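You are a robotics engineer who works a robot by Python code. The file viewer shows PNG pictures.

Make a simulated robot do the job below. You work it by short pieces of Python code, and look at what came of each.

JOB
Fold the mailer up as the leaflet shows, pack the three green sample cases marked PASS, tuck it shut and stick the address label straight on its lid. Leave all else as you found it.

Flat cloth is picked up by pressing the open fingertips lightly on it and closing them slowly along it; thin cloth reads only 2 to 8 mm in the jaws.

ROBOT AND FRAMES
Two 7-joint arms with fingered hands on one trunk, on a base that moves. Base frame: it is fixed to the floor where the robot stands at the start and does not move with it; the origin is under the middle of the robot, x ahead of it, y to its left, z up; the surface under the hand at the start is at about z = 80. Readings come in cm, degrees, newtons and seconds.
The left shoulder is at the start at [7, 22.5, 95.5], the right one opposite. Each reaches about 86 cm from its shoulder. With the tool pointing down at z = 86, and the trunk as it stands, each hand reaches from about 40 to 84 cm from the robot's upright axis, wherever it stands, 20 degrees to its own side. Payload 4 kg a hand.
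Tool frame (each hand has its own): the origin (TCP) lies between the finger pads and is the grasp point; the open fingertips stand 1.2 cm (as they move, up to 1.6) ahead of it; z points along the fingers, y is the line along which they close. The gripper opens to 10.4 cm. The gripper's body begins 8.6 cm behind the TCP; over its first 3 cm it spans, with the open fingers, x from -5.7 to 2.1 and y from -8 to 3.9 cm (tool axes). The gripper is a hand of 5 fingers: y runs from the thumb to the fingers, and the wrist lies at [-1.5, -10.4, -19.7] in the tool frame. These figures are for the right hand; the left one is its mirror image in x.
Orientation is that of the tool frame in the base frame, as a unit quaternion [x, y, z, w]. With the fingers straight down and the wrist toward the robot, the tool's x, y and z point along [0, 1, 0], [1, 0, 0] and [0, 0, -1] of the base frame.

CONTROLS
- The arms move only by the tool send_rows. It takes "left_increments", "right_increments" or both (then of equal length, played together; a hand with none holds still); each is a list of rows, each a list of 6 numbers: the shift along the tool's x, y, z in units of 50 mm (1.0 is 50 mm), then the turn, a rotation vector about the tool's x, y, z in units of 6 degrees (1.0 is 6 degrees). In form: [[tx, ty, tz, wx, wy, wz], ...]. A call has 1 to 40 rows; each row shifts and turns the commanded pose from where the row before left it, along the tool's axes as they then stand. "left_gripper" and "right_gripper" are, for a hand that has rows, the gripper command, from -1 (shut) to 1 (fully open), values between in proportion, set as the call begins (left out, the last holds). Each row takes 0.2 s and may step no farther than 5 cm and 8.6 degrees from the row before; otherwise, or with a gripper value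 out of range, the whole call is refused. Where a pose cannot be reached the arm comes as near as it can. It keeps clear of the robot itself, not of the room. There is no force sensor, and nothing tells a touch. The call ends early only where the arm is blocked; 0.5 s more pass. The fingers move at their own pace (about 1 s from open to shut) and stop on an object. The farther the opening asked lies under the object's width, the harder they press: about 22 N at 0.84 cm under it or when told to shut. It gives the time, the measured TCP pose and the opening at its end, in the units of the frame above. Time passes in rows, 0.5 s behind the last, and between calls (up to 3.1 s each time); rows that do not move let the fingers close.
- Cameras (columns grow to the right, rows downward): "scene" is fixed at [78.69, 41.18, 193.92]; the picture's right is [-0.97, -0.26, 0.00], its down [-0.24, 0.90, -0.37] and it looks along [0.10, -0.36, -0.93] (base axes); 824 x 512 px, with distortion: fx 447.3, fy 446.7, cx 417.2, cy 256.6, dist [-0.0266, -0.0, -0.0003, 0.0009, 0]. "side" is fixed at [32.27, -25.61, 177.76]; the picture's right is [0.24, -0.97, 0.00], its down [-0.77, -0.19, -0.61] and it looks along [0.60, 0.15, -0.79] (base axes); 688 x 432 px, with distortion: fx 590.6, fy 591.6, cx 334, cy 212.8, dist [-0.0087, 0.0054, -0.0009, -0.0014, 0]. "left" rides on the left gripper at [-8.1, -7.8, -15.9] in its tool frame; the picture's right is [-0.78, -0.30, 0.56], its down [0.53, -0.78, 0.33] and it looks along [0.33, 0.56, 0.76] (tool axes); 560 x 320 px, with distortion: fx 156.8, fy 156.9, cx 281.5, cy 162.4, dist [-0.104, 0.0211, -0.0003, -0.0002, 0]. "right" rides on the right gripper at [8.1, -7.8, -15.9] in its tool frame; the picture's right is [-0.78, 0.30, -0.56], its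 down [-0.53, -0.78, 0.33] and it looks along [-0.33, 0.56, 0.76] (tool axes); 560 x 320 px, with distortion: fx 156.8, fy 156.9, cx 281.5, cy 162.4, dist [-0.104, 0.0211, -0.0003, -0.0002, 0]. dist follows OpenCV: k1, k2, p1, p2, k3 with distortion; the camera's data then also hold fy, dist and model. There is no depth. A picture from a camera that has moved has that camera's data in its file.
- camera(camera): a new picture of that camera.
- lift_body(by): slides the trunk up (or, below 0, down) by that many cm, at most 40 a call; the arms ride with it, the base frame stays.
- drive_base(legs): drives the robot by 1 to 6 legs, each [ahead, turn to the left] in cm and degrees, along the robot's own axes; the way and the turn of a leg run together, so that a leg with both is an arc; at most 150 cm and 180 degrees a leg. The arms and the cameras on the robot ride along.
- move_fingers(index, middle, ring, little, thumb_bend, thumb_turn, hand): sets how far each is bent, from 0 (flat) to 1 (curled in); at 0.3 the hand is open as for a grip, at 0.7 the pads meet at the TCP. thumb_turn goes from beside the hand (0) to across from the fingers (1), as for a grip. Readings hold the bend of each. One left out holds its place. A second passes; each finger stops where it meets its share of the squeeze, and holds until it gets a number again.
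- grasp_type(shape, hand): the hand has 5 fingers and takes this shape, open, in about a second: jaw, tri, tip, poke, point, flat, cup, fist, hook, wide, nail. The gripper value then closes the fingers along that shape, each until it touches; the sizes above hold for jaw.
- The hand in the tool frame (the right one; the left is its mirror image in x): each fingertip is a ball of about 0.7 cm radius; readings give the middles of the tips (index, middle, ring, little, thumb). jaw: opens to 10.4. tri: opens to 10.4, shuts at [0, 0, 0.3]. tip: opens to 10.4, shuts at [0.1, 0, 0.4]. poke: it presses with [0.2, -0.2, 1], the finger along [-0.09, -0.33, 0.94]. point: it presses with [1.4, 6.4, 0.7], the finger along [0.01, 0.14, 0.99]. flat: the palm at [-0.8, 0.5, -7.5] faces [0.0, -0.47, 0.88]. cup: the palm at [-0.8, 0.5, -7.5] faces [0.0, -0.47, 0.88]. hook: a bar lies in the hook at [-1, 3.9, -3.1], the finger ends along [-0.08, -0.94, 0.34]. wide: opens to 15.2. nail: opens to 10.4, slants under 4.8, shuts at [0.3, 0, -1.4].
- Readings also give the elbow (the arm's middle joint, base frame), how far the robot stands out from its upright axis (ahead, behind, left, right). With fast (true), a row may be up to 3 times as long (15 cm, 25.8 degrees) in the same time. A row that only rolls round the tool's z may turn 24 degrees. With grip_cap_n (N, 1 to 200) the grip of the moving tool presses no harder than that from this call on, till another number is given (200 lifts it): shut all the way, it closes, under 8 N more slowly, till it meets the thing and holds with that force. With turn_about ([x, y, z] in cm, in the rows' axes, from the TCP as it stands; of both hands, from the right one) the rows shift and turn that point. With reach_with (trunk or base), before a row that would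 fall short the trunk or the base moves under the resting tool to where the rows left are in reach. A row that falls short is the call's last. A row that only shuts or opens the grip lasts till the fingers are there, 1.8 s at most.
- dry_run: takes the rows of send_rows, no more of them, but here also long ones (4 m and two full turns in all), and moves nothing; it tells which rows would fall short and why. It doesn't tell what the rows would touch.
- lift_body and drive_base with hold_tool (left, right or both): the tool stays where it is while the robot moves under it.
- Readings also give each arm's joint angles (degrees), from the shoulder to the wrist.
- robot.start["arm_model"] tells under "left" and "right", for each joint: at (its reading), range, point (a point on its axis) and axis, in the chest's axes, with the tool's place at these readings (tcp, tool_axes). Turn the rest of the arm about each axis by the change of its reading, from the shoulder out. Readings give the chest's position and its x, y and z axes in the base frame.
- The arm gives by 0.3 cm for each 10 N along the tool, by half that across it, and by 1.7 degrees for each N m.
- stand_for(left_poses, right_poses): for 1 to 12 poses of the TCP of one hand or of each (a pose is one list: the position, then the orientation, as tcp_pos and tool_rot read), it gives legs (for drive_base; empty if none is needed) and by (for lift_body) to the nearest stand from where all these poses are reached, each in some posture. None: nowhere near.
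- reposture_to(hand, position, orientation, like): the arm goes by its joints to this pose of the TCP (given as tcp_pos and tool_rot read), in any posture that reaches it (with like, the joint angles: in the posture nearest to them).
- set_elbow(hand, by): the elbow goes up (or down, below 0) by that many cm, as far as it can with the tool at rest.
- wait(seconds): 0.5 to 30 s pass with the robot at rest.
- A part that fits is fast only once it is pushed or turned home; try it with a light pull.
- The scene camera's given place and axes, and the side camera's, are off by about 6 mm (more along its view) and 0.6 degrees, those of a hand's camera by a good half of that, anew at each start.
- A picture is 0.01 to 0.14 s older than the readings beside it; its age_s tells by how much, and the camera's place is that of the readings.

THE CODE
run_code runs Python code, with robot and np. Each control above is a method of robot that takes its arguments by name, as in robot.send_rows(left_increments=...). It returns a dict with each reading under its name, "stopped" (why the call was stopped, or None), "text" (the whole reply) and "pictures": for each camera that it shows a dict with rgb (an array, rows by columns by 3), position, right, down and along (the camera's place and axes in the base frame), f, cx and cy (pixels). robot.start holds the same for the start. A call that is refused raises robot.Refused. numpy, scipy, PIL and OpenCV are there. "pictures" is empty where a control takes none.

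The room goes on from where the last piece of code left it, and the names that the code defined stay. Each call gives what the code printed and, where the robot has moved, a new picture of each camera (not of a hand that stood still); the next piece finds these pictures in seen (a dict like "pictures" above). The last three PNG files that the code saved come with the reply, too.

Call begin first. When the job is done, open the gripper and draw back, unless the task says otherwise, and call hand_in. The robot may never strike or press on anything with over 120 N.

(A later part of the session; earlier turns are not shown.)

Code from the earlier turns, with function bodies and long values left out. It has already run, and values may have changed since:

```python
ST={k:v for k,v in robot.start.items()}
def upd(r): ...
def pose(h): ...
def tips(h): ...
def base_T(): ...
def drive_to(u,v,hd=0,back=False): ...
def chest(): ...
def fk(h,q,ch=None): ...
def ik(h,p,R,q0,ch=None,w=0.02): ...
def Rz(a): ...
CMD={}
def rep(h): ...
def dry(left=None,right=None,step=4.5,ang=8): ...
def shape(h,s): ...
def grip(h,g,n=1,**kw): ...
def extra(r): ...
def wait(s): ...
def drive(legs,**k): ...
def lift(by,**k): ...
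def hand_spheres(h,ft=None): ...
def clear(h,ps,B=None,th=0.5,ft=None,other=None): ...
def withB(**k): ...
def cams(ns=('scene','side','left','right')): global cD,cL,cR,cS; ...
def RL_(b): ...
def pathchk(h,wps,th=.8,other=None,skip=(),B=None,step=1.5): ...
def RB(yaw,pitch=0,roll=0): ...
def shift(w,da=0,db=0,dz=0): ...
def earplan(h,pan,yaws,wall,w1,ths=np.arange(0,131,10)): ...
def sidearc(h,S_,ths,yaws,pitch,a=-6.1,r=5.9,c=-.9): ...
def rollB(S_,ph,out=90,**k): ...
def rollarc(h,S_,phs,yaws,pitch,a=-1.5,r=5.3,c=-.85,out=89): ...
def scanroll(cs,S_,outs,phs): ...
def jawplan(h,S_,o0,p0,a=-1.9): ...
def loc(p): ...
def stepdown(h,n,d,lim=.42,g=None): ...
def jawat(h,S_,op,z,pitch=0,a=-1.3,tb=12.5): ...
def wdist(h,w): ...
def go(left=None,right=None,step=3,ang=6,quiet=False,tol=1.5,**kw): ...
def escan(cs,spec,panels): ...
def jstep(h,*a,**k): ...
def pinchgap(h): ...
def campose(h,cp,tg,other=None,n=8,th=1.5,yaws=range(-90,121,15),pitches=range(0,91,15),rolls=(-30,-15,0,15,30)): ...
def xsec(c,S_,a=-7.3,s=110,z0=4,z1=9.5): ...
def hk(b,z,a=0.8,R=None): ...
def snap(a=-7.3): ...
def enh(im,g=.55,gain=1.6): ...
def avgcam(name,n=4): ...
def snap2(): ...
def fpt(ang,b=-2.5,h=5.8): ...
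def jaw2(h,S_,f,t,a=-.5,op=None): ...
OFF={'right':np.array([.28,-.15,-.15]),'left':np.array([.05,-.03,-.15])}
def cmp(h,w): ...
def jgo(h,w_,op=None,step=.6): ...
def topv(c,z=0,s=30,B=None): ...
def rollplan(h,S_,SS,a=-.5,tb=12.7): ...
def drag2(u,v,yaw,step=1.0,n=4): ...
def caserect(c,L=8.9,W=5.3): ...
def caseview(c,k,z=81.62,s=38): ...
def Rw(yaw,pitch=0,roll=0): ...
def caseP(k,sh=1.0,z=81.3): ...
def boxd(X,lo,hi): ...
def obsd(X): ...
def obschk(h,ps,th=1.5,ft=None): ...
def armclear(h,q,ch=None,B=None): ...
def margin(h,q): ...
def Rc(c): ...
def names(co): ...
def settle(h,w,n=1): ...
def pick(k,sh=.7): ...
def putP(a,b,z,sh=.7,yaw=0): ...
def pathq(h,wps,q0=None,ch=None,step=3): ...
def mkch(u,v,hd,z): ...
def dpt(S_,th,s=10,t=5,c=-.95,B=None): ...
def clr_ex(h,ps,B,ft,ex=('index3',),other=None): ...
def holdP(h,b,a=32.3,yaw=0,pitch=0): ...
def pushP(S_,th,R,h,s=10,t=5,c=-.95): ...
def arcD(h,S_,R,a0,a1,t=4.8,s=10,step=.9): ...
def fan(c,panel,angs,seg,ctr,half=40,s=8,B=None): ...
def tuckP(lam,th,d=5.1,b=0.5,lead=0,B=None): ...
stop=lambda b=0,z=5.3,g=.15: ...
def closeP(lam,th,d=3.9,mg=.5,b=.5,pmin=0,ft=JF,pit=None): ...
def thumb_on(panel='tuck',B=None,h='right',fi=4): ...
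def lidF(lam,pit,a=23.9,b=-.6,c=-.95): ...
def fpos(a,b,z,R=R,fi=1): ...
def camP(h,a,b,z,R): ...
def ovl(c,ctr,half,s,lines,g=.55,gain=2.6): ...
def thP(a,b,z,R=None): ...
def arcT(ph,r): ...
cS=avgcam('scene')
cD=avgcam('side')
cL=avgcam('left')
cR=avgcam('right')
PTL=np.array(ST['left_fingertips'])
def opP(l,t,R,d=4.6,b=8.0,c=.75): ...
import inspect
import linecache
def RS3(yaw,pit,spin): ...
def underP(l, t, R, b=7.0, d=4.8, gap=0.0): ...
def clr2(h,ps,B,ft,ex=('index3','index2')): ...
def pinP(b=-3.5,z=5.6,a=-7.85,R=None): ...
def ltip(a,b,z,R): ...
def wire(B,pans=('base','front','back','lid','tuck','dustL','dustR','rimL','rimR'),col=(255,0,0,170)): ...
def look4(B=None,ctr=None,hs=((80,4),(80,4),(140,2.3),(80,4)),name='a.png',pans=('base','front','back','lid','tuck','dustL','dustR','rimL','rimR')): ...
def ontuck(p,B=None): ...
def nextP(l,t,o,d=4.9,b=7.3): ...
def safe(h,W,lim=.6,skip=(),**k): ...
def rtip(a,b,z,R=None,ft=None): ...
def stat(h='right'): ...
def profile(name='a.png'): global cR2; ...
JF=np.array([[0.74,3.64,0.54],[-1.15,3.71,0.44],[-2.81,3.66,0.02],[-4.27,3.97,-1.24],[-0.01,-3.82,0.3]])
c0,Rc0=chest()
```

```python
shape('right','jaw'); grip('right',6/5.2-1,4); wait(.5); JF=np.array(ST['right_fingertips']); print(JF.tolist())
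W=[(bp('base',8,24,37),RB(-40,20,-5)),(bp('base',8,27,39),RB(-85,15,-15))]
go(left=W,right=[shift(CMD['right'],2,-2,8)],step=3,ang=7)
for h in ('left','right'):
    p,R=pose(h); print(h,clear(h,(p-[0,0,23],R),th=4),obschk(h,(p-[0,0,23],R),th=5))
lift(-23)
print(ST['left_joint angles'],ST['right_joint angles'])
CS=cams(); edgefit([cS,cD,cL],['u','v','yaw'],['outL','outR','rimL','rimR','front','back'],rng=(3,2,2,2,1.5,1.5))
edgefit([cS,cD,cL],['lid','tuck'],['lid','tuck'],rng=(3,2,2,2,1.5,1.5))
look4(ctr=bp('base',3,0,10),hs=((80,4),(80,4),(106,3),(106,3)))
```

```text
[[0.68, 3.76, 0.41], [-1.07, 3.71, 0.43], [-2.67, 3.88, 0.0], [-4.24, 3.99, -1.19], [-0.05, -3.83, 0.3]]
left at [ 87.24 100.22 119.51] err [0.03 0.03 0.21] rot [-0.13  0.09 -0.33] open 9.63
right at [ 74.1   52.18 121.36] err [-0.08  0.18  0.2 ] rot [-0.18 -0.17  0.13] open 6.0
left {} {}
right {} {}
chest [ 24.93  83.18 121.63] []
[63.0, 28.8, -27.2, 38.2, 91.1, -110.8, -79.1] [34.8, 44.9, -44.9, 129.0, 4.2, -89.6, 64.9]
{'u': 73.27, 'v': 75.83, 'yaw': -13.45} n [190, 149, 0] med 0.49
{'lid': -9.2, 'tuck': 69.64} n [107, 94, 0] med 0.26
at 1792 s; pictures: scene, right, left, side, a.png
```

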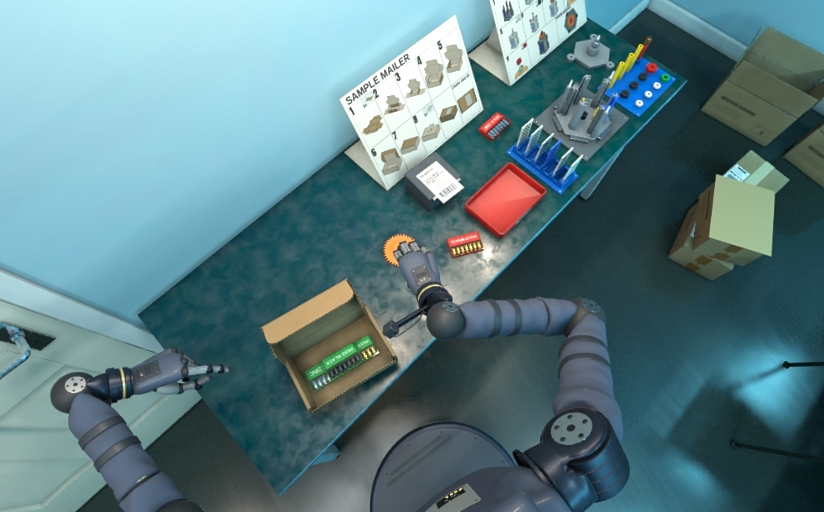

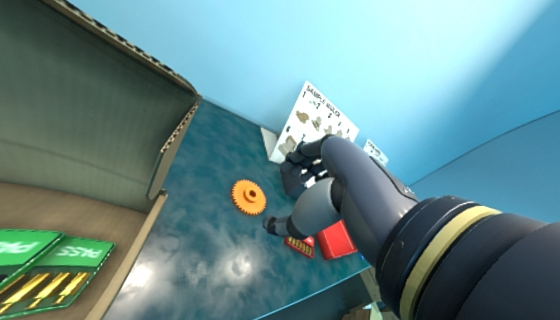

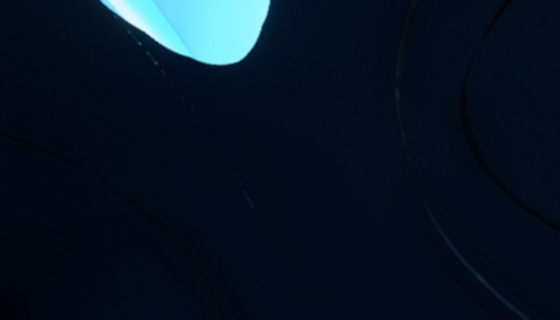

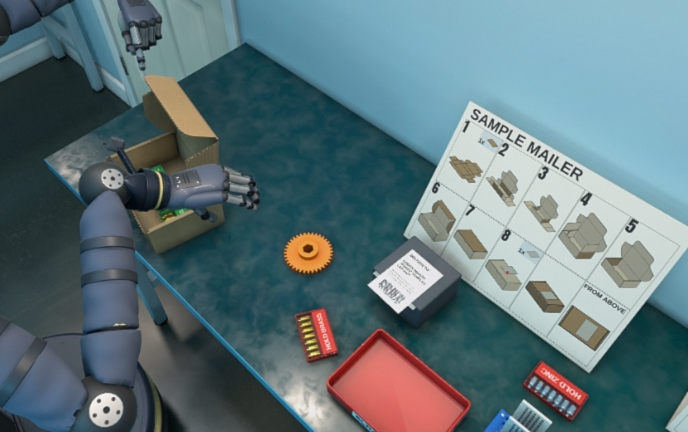

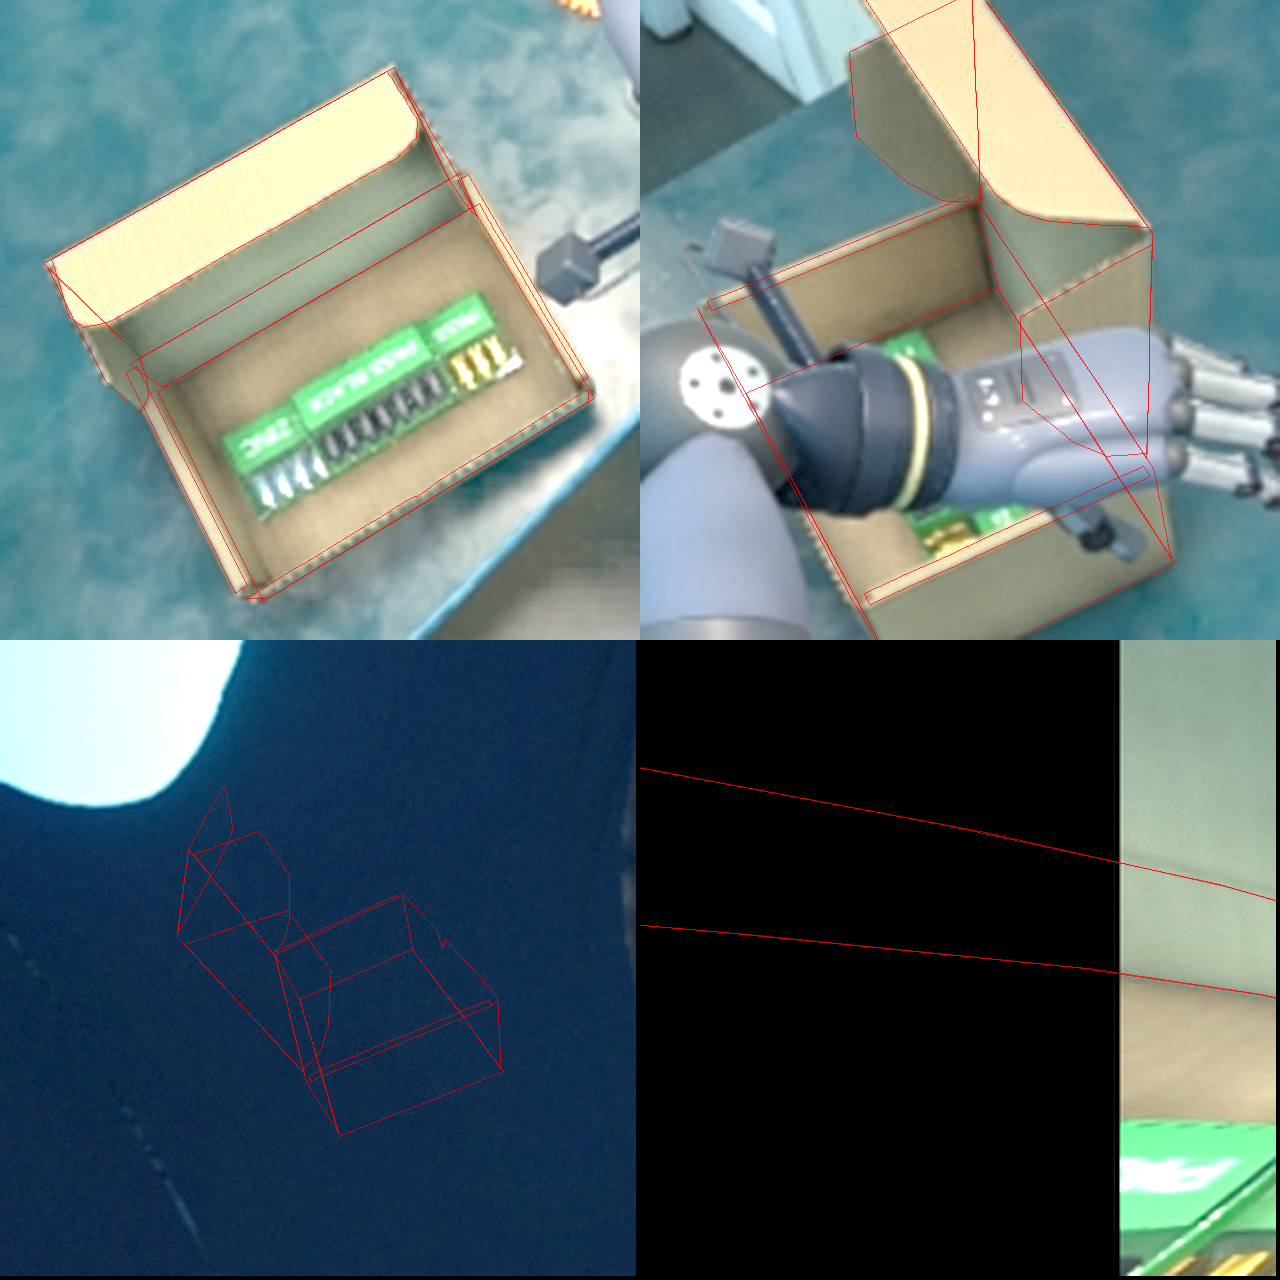

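```python
rep('left')
W=[(bp('base',1,27,12),RB(-80,22,-12))]
print(pathq('left',W)[-1]); safe('left',W); go(left=W,step=2.5); print(ST['left_joint angles'])
RS=RB(-90,15,-15); wS=(stop()-RS@PTL[0],RS)
for ori in [(-90,15,-15),(-90,22,-15),(-85,20,-15),(-85,25,-20),(-90,30,-10)]:
    R=RB(*ori); w=(stop()-R@PTL[0],R); q,e=ik('left',w[0],w[1],np.array(ST['left_joint angles']))
    print(ori,q.round(),round(e,2),clr_ex('left',w,withB(lid=36,tuck=85),PTL))
```

```text
left at [ 87.14 100.15  96.52] err [0. 0. 0.] rot [0. 0. 0.] open 9.63
(55, np.float64(0.0), (6, 26), ('table', 23.8))
left 6 {}
left at [ 80.4  101.8   92.18] err [-0.12 -0.06 -0.12] rot [0.05 0.04 0.13] open 9.63
[37.8, 40.3, -18.6, 67.4, 104.4, -99.2, -72.1]
(-90, 15, -15) [ 63.   6. -51.  20. 101. -89. -88.] 0.01 (np.float64(0.5048127393912829), 'back')
(-90, 22, -15) [ 64.   2. -35.   8.  91. -92. -98.] 0.45 (np.float64(0.5216784712168478), 'back')
(-85, 20, -15) [ 57.  12. -47.  31. 104. -84. -84.] 0.0 (np.float64(0.1494246950027467), 'back')
(-85, 25, -20) [ 62.   3. -31.   8.  92. -92. -96.] 0.72 (np.float64(0.40840792029210093), 'back')
(-90, 30, -10) [  61.    3.  -27.    8.   92.  -91. -105.] 0.27 (np.float64(0.3021790994573197), 'back')
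at 1794 s; pictures: scene, left, side
```

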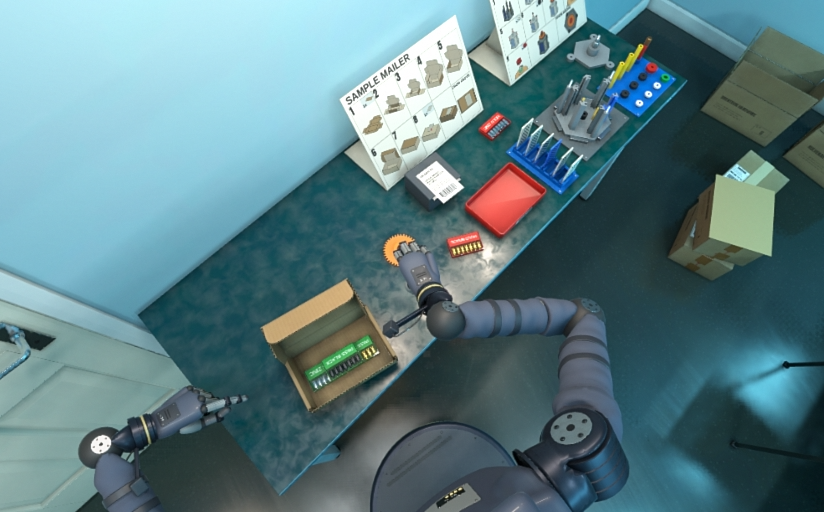

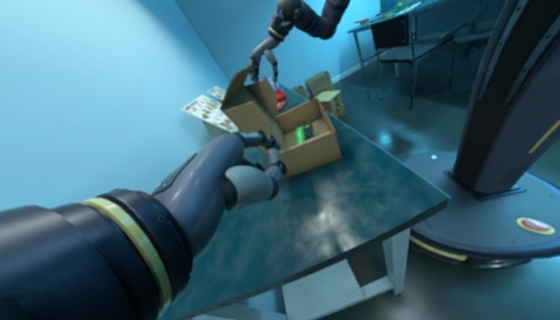

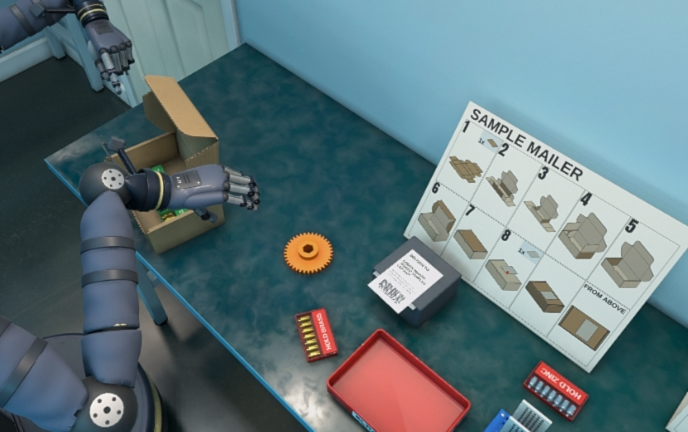

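```python
w0,_,_=closeP(BX['lid'],BX['tuck'],ft=JF)
print(loc(w0[0]))
W=[(bp('base',9,-21,29),RB(0,25)),(w0[0]+[0,-6,7],RB(0,10)),(w0[0]+[0.3,0,2],w0[1])]
safe('right',W); print([(a,c) for a,b,c,d in pathq('right',W,step=5)])
go(right=W,step=2.5,ang=6); print(ST['right_joint angles'])
settle('right',W[-1]); OFF['right']=CMD['right'][0]-W[-1][0]; print(OFF)
go(right=[cmp('right',closeP(l,t,ft=JF)[0]) for l,t in [(BX['lid'],BX['tuck']),(0,74),(10,78),(20,82)]],step=.6,ang=3)
CS=cams(); BX.update(lid=20,tuck=80)
edgefit([cS,cD,cL],['lid','tuck'],['lid','tuck','dustR','dustL'],rng=(5,3,2,2,1.5,1.5))
look4(ctr=bp('base',2,0,10),hs=((80,4),(80,4),(64,5),(140,2.3)))
```

```text
[11.46  0.55 24.52]
right 25 {}
[(31, (4, 15)), (31, (4, 15)), (32, (4, 16)), (35, (4, 22)), (38, (4, 29)), (41, (6, 34)), (45, (6, 35)), (47, (6, 35)), (49, (6, 35))]
right at [ 84.82  73.67 106.73] err [-0.02 -0.03 -0.09] rot [-0.09  0.07 -0.04] open 6.0
[75.9, 9.3, -62.1, 87.3, 37.3, -100.4, 63.3]
{'right': array([0., 0., 0.]), 'left': array([0., 0., 0.])}
right at [ 76.21  75.72 101.75] err [-0.11  0.06 -0.05] rot [-0.09  0.07 -0.04] open 5.99
{'lid': 18.71, 'tuck': 83.35} n [104, 86, 90] med 0.49
at 1802 s; pictures: scene, right, side, a.png
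```

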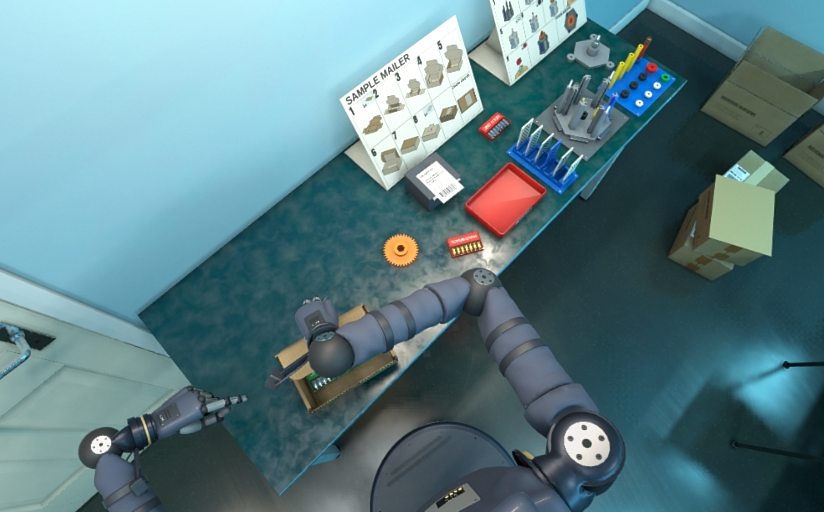

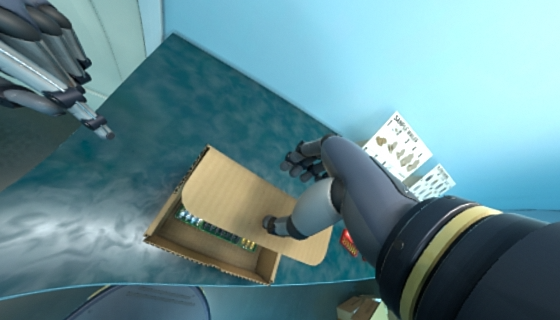

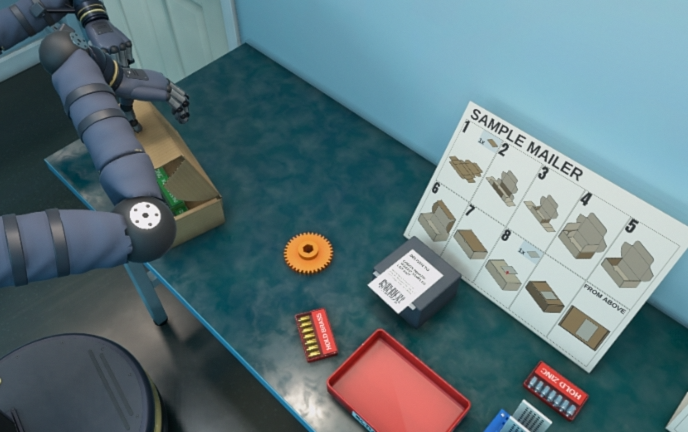

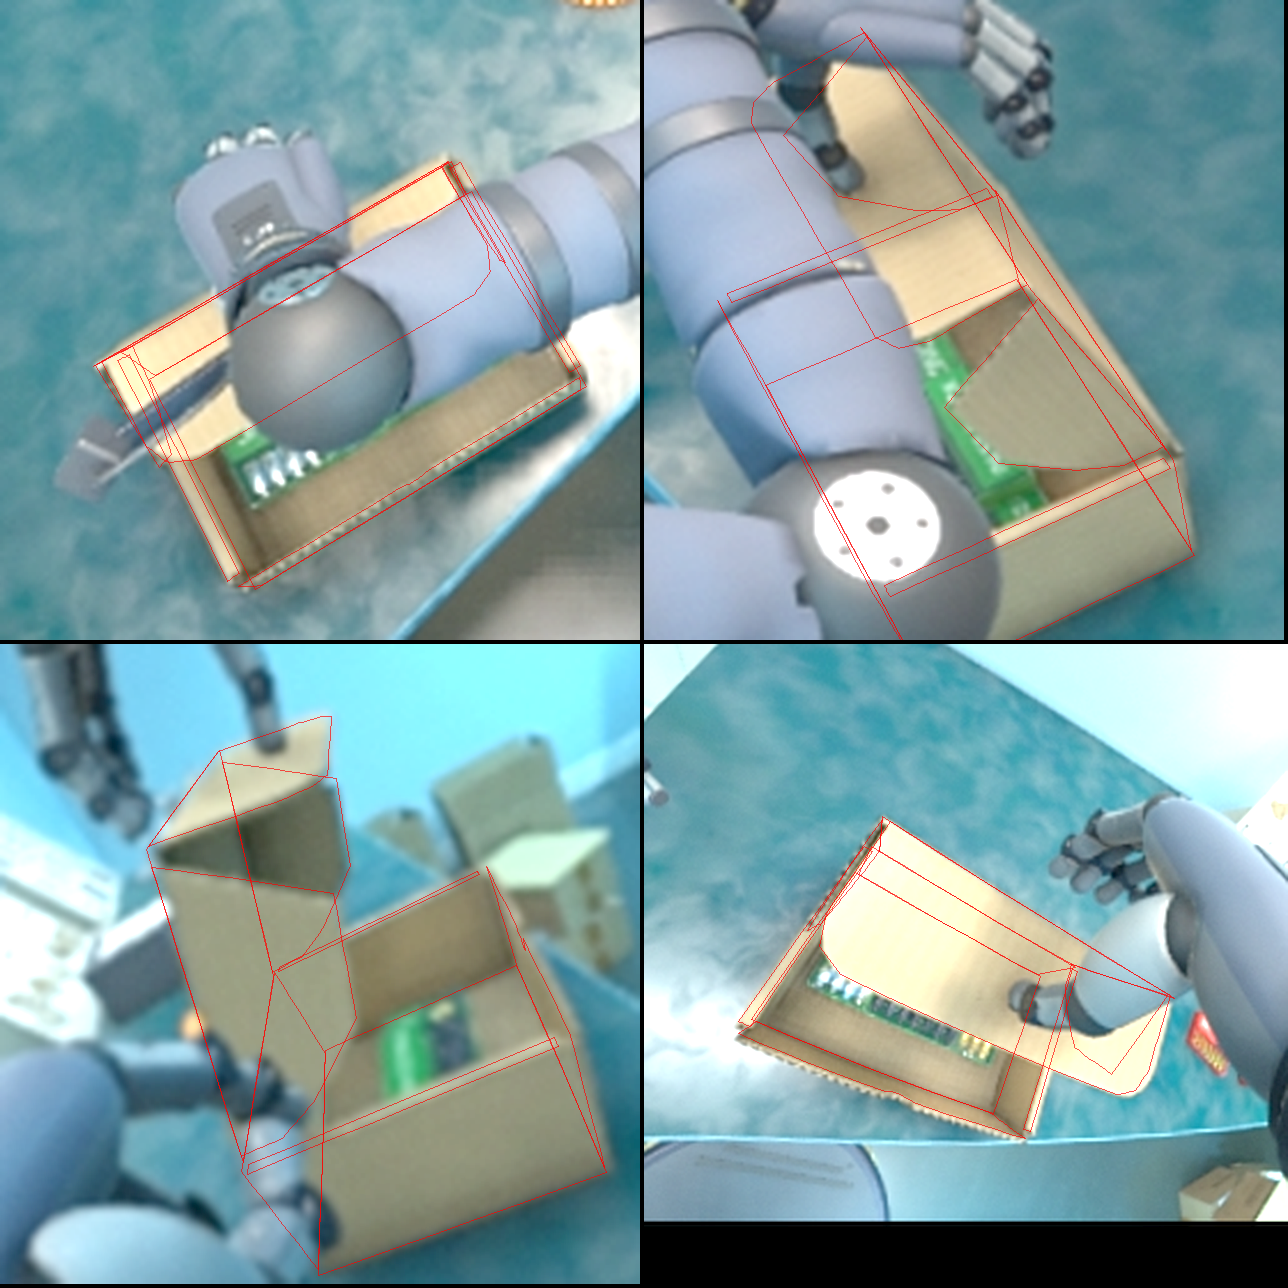

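```python
go(right=[cmp('right',closeP(l,t,ft=JF)[0]) for l,t in [(28,86),(36,90)]],step=.5,ang=3)
CS=cams(); BX.update(lid=35,tuck=88)
edgefit([cS,cD,cL],['lid','tuck'],['lid','tuck','dustR','dustL'],rng=(5,3,2,2,1.5,1.5))
print(thumb_on())
look4(ctr=bp('base',2,0,10),hs=((80,4),(80,4),(64,5),(140,2.3)),pans=('base','tuck'))
```

```text
right at [72.99 76.53 98.36] err [-0.06  0.08 -0.02] rot [-0.09  0.07 -0.04] open 6.49
{'lid': 34.83, 'tuck': 86.14} n [98, 59, 64] med 0.29
[33.4   0.59 -0.54]
at 1805 s; pictures: scene, right, side, a.png
```

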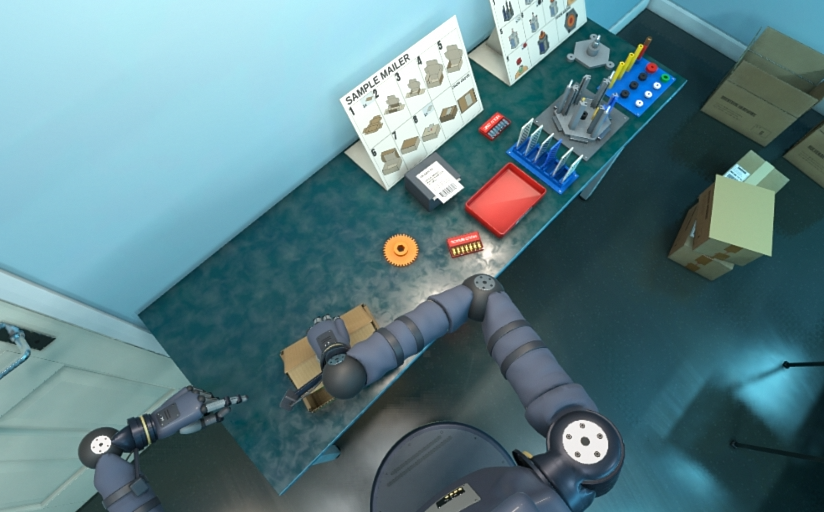

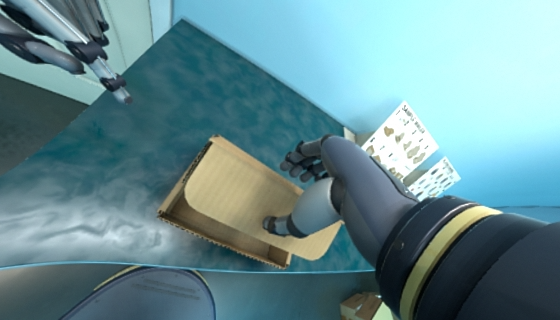

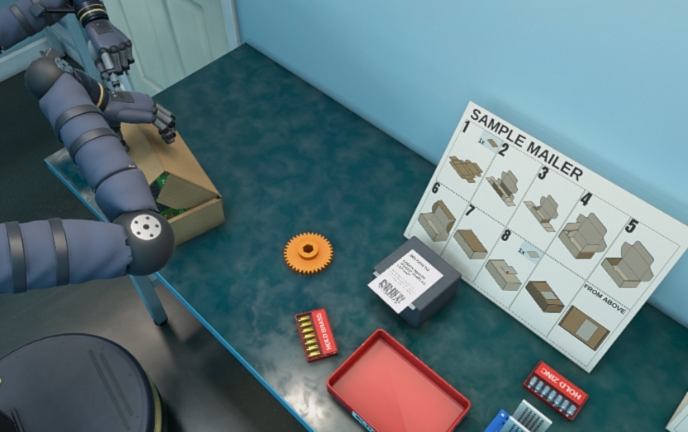

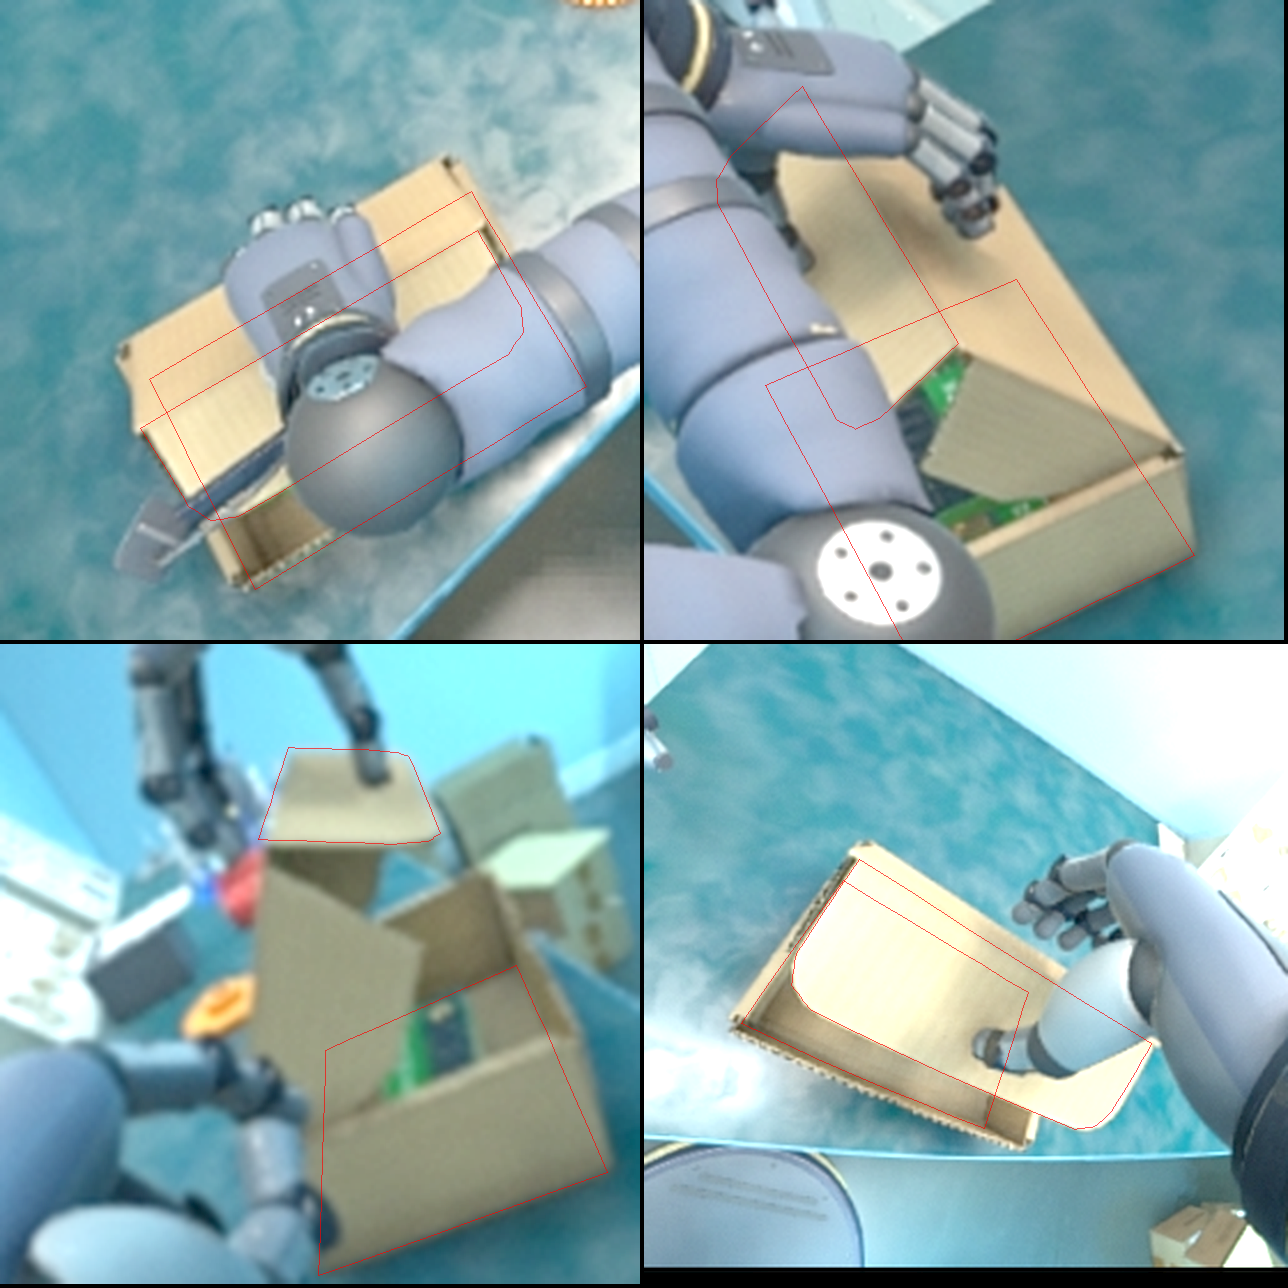

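```python
RS=RB(-90,15,-15); wS=(stop()-RS@PTL[0],RS)
W=[shift(wS,2.5,14,5),shift(wS,2.0,2,2.5),shift(wS,1.2,0,0)]
pathchk('left',W,th=1.5,other=pose('right'))
print([(a,b,c) for a,b,c,d in pathq('left',W,step=5)])
r=dry(left=W)
```

```text
left 22 {('index3', 'back'): (1.5, 21)}
[(59, np.float64(0.0), (6, 24)), (62, np.float64(0.0), (6, 18)), (66, np.float64(1.5), (4, 5)), (66, np.float64(1.0), (4, 6)), (65, np.float64(0.6), (4, 6)), (65, np.float64(0.4), (4, 6)), (65, np.float64(0.4), (4, 6))]
left hand would fall short: row 4 (row 4: the arm is stretched; short by 2.9 cm and 3.0 degrees; the last pose is in reach with the trunk moved by -5.0 cm; with reach_with the robot looks for a place from which the rows are in reach)
left fingertips at the last pose, as now bent (base frame): [[108.8, 22.2, 85.6], [117.0, 25.5, 88.4], [118.4, 24.6, 88.5], [119.3, 23.8, 88.6], [111.6, 24.7, 87.3]]
at 1805 s; pictures: scene, side
```

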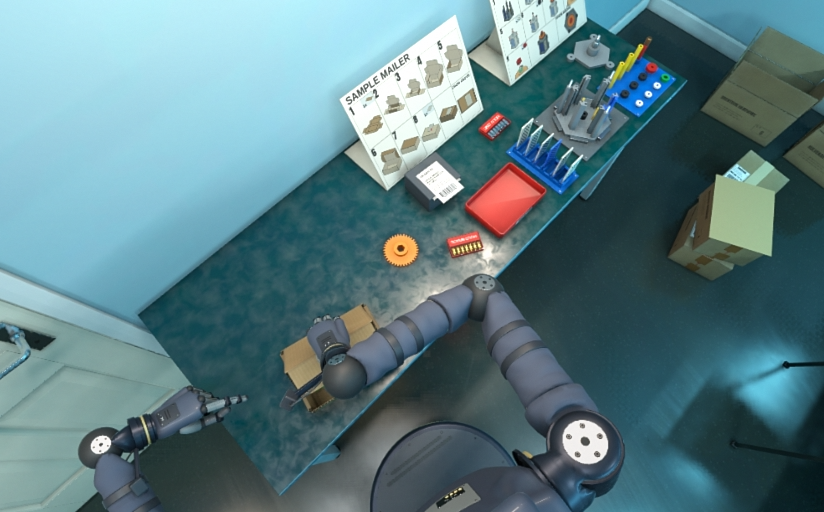

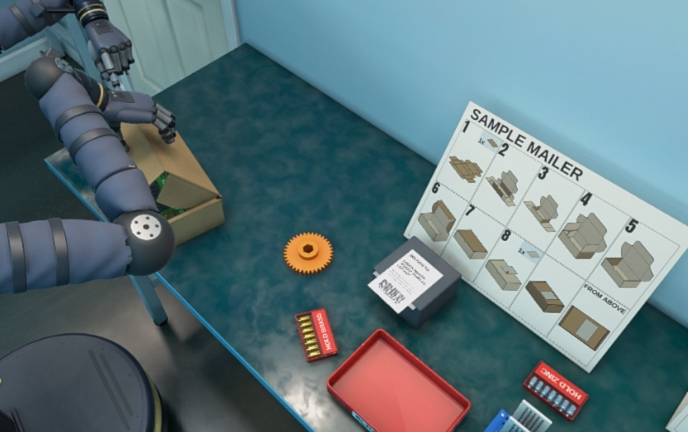

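```python
p0=pose('right')[0].copy(); cR_=CMD['right']
drive([[4,0]],hold_tool='both')
print(pose('right')[0]-p0, ST['right_joint angles'],ST['left_joint angles'],chest()[0])
W=[shift(wS,2.2,14,5),shift(wS,1.8,2,2.5),shift(wS,1.2,0,0)]
print([(a,b,c) for a,b,c,d in pathq('left',W,step=5)])
r=dry(left=W)
```

```text
base [ 28.86  82.56 -10.  ] []
[-0.05 -0.01 -0.04] [64.9, 13.4, -73.6, 119.2, 32.8, -113.4, 87.3] [29.0, 44.5, -14.5, 78.7, 107.5, -97.0, -68.7] [ 28.71  82.35 121.36]
[(55, np.float64(0.0), (6, 27)), (59, np.float64(0.0), (6, 24)), (63, np.float64(0.0), (6, 18)), (62, np.float64(0.0), (6, 22)), (61, np.float64(0.0), (6, 26)), (61, np.float64(0.0), (6, 29)), (61, np.float64(0.0), (6, 31))]
every row is in reach
left fingertips at the last pose, as now bent (base frame): [[108.6, 22.2, 85.9], [116.8, 25.4, 88.7], [118.2, 24.5, 88.8], [119.1, 23.7, 88.9], [111.4, 24.6, 87.6]]
at 1807 s; pictures: scene, right, side
```

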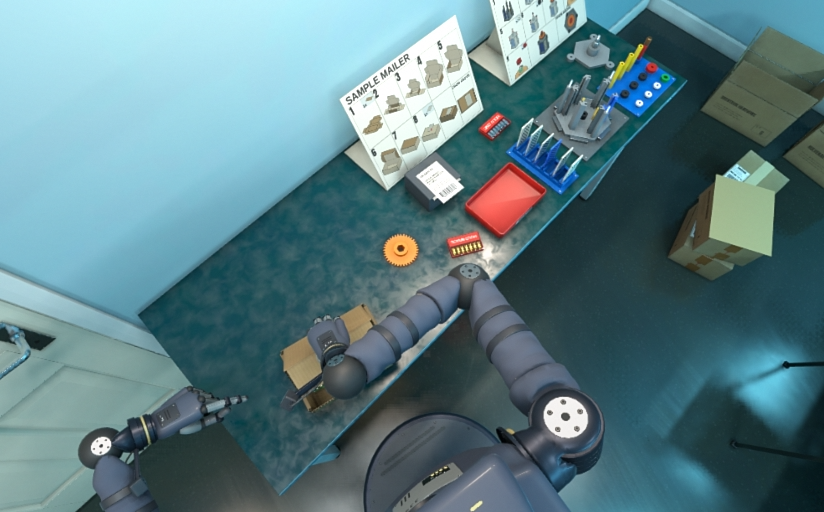

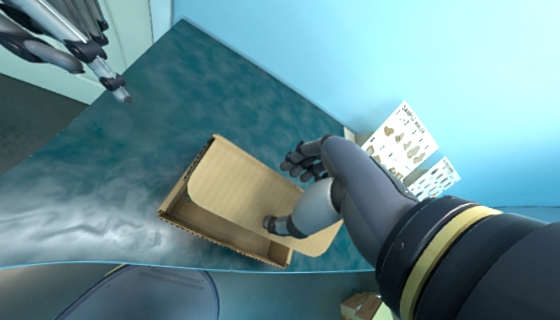

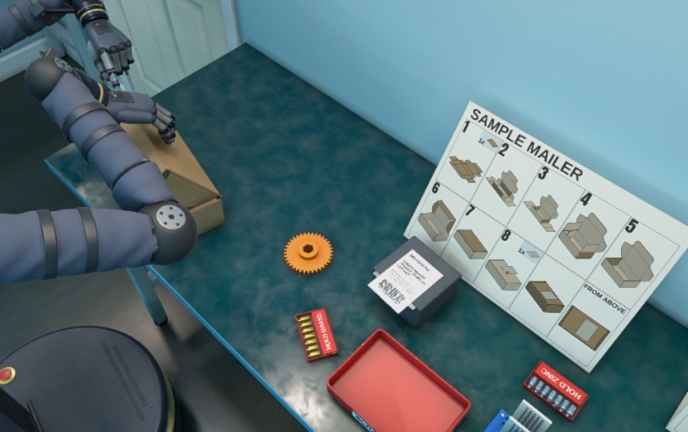

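```python
r=upd(robot.set_elbow(hand='right',by=10)); print(pose('right')[0]-p0,ST['right_joint angles'],extra(r))
safe('left',W,other=pose('right'))
go(left=W,step=2); print(loc(tips('left')[0]),ST['left_joint angles'])
e=stop()-tips('left')[0]; go(left=[(CMD['left'][0]+e,RS)],step=.4); print(loc(tips('left')[0]),loc(stop()))
JF=np.array(ST['right_fingertips']); print(JF)
WR=[cmp('right',closeP(l,t,d=4.0,ft=JF)[0]) for l,t in [(42,96),(48,102),(52,108),(56,111),(63,110),(70,107)]]+[lidF(l,p_) for l,p_ in [(70,21),(74,9),(84,-3),(92,-6)]]
r=dry(right=WR)
CS=cams(); look4(ctr=bp('base',2,0,10),hs=((80,4),(80,4),(140,2.3),(140,2.3)),pans=('base','tuck'))
```

```text
[-0.03 -0.02 -0.04] [84.0, 16.0, -90.2, 119.3, 48.2, -101.0, 102.7] []
left 22 {}
left at [85.7  79.08 83.83] err [0.14 0.02 0.18] rot [-0.05 -0.25 -0.  ] open 9.63
[10.    0.02  5.58] [52.0, 10.8, -35.1, 42.3, 86.9, -91.3, -77.3]
left at [84.39 79.41 83.41] err [0.12 0.05 0.09] rot [-0.05 -0.25 -0.  ] open 9.63
[8.66 0.02 5.16] [ 8.68 -0.    5.26]
[[ 0.62  3.69  0.41]
 [-1.07  3.71  0.43]
 [-2.67  3.72  0.  ]
 [-4.24  3.99 -1.19]
 [-0.04 -3.8   0.27]]
every row is in reach
right fingertips at the last pose, as now bent (base frame): [[100.8, 30.9, 88.5], [99.7, 29.7, 88.5], [98.6, 28.5, 88.9], [97.8, 27.2, 90.1], [95.0, 35.6, 89.4]]
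at 1813 s; pictures: scene, left, side, a.png
```

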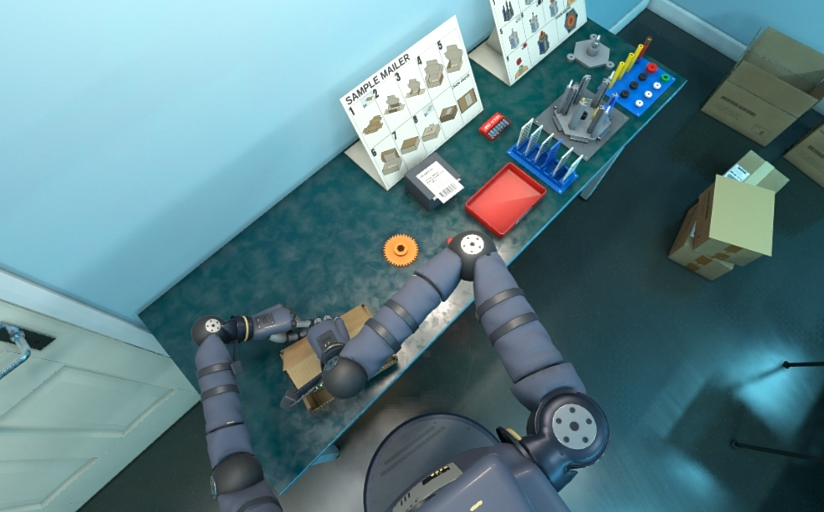

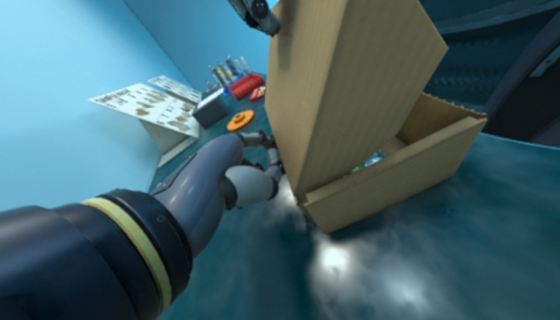

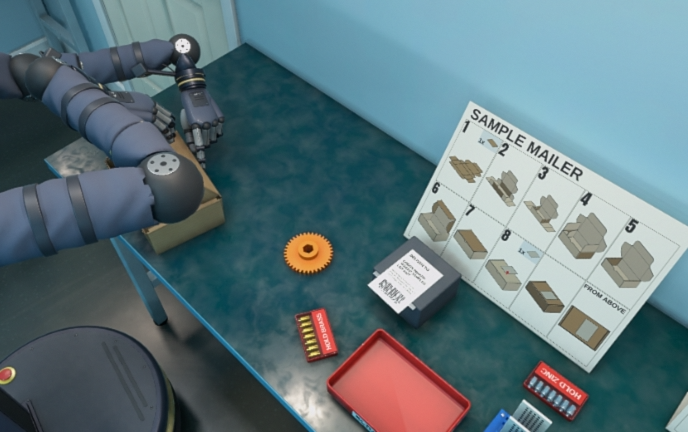

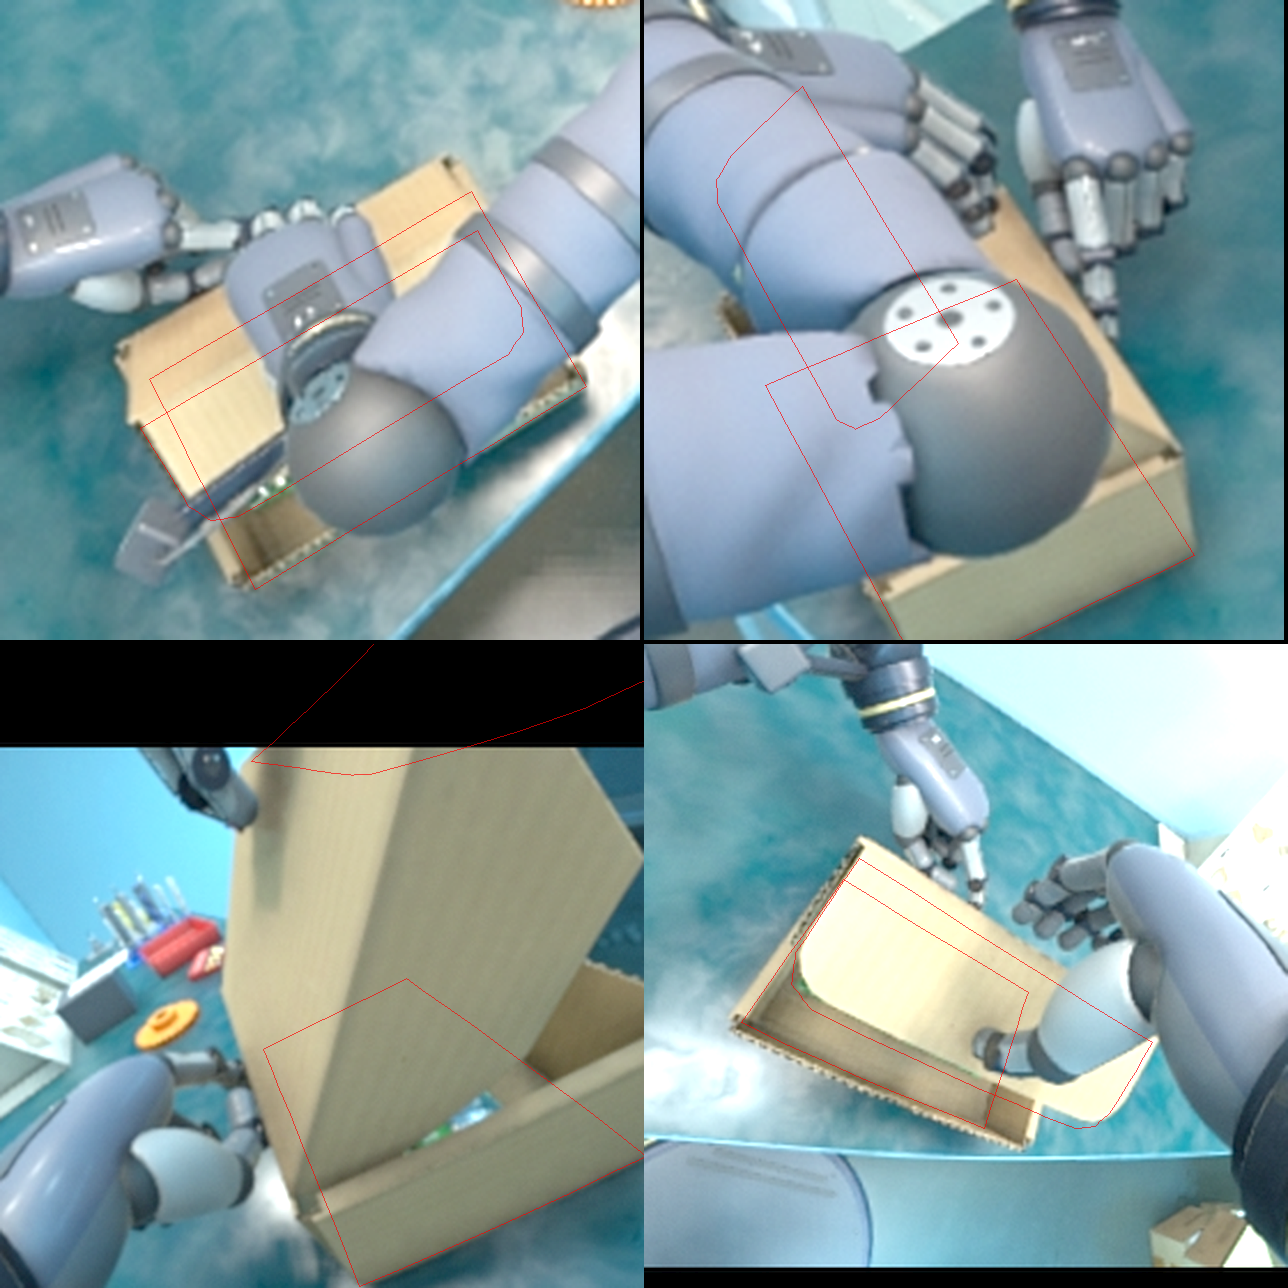

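```python
go(right=[cmp('right',closeP(l,t,d=4.2,ft=JF)[0]) for l,t in [(42,96),(48,102)]],step=.4,ang=3)
CS=cams(); BX.update(lid=47,tuck=98)
edgefit([cS,cL,cR],['lid','tuck'],['lid','tuck','dustL'],rng=(5,3,2,2,1.5,1.5))
print(thumb_on(),loc(tips('left')[0]),pose('left')[0]-CMD['left'][0],ST['right_joint angles'])
look4(ctr=bp('base',-2,2,10),hs=((80,4),(80,4),(140,2.3),(106,3)),pans=('base','tuck','front','dustL'))
```

```text
right at [71.32 76.67 95.32] err [-0.09 -0.16  0.08] rot [ 0.23  0.27 -0.15] open 6.32
{'lid': 45.27, 'tuck': 96.97} n [95, 24, 75] med 0.27
[34.16  0.35 -0.6 ] [8.61 0.15 5.16] [0.08 0.04 0.1 ] [80.4, 14.0, -97.7, 123.5, 35.6, -104.0, 109.9]
at 1816 s; pictures: scene, right, side, a.png
```

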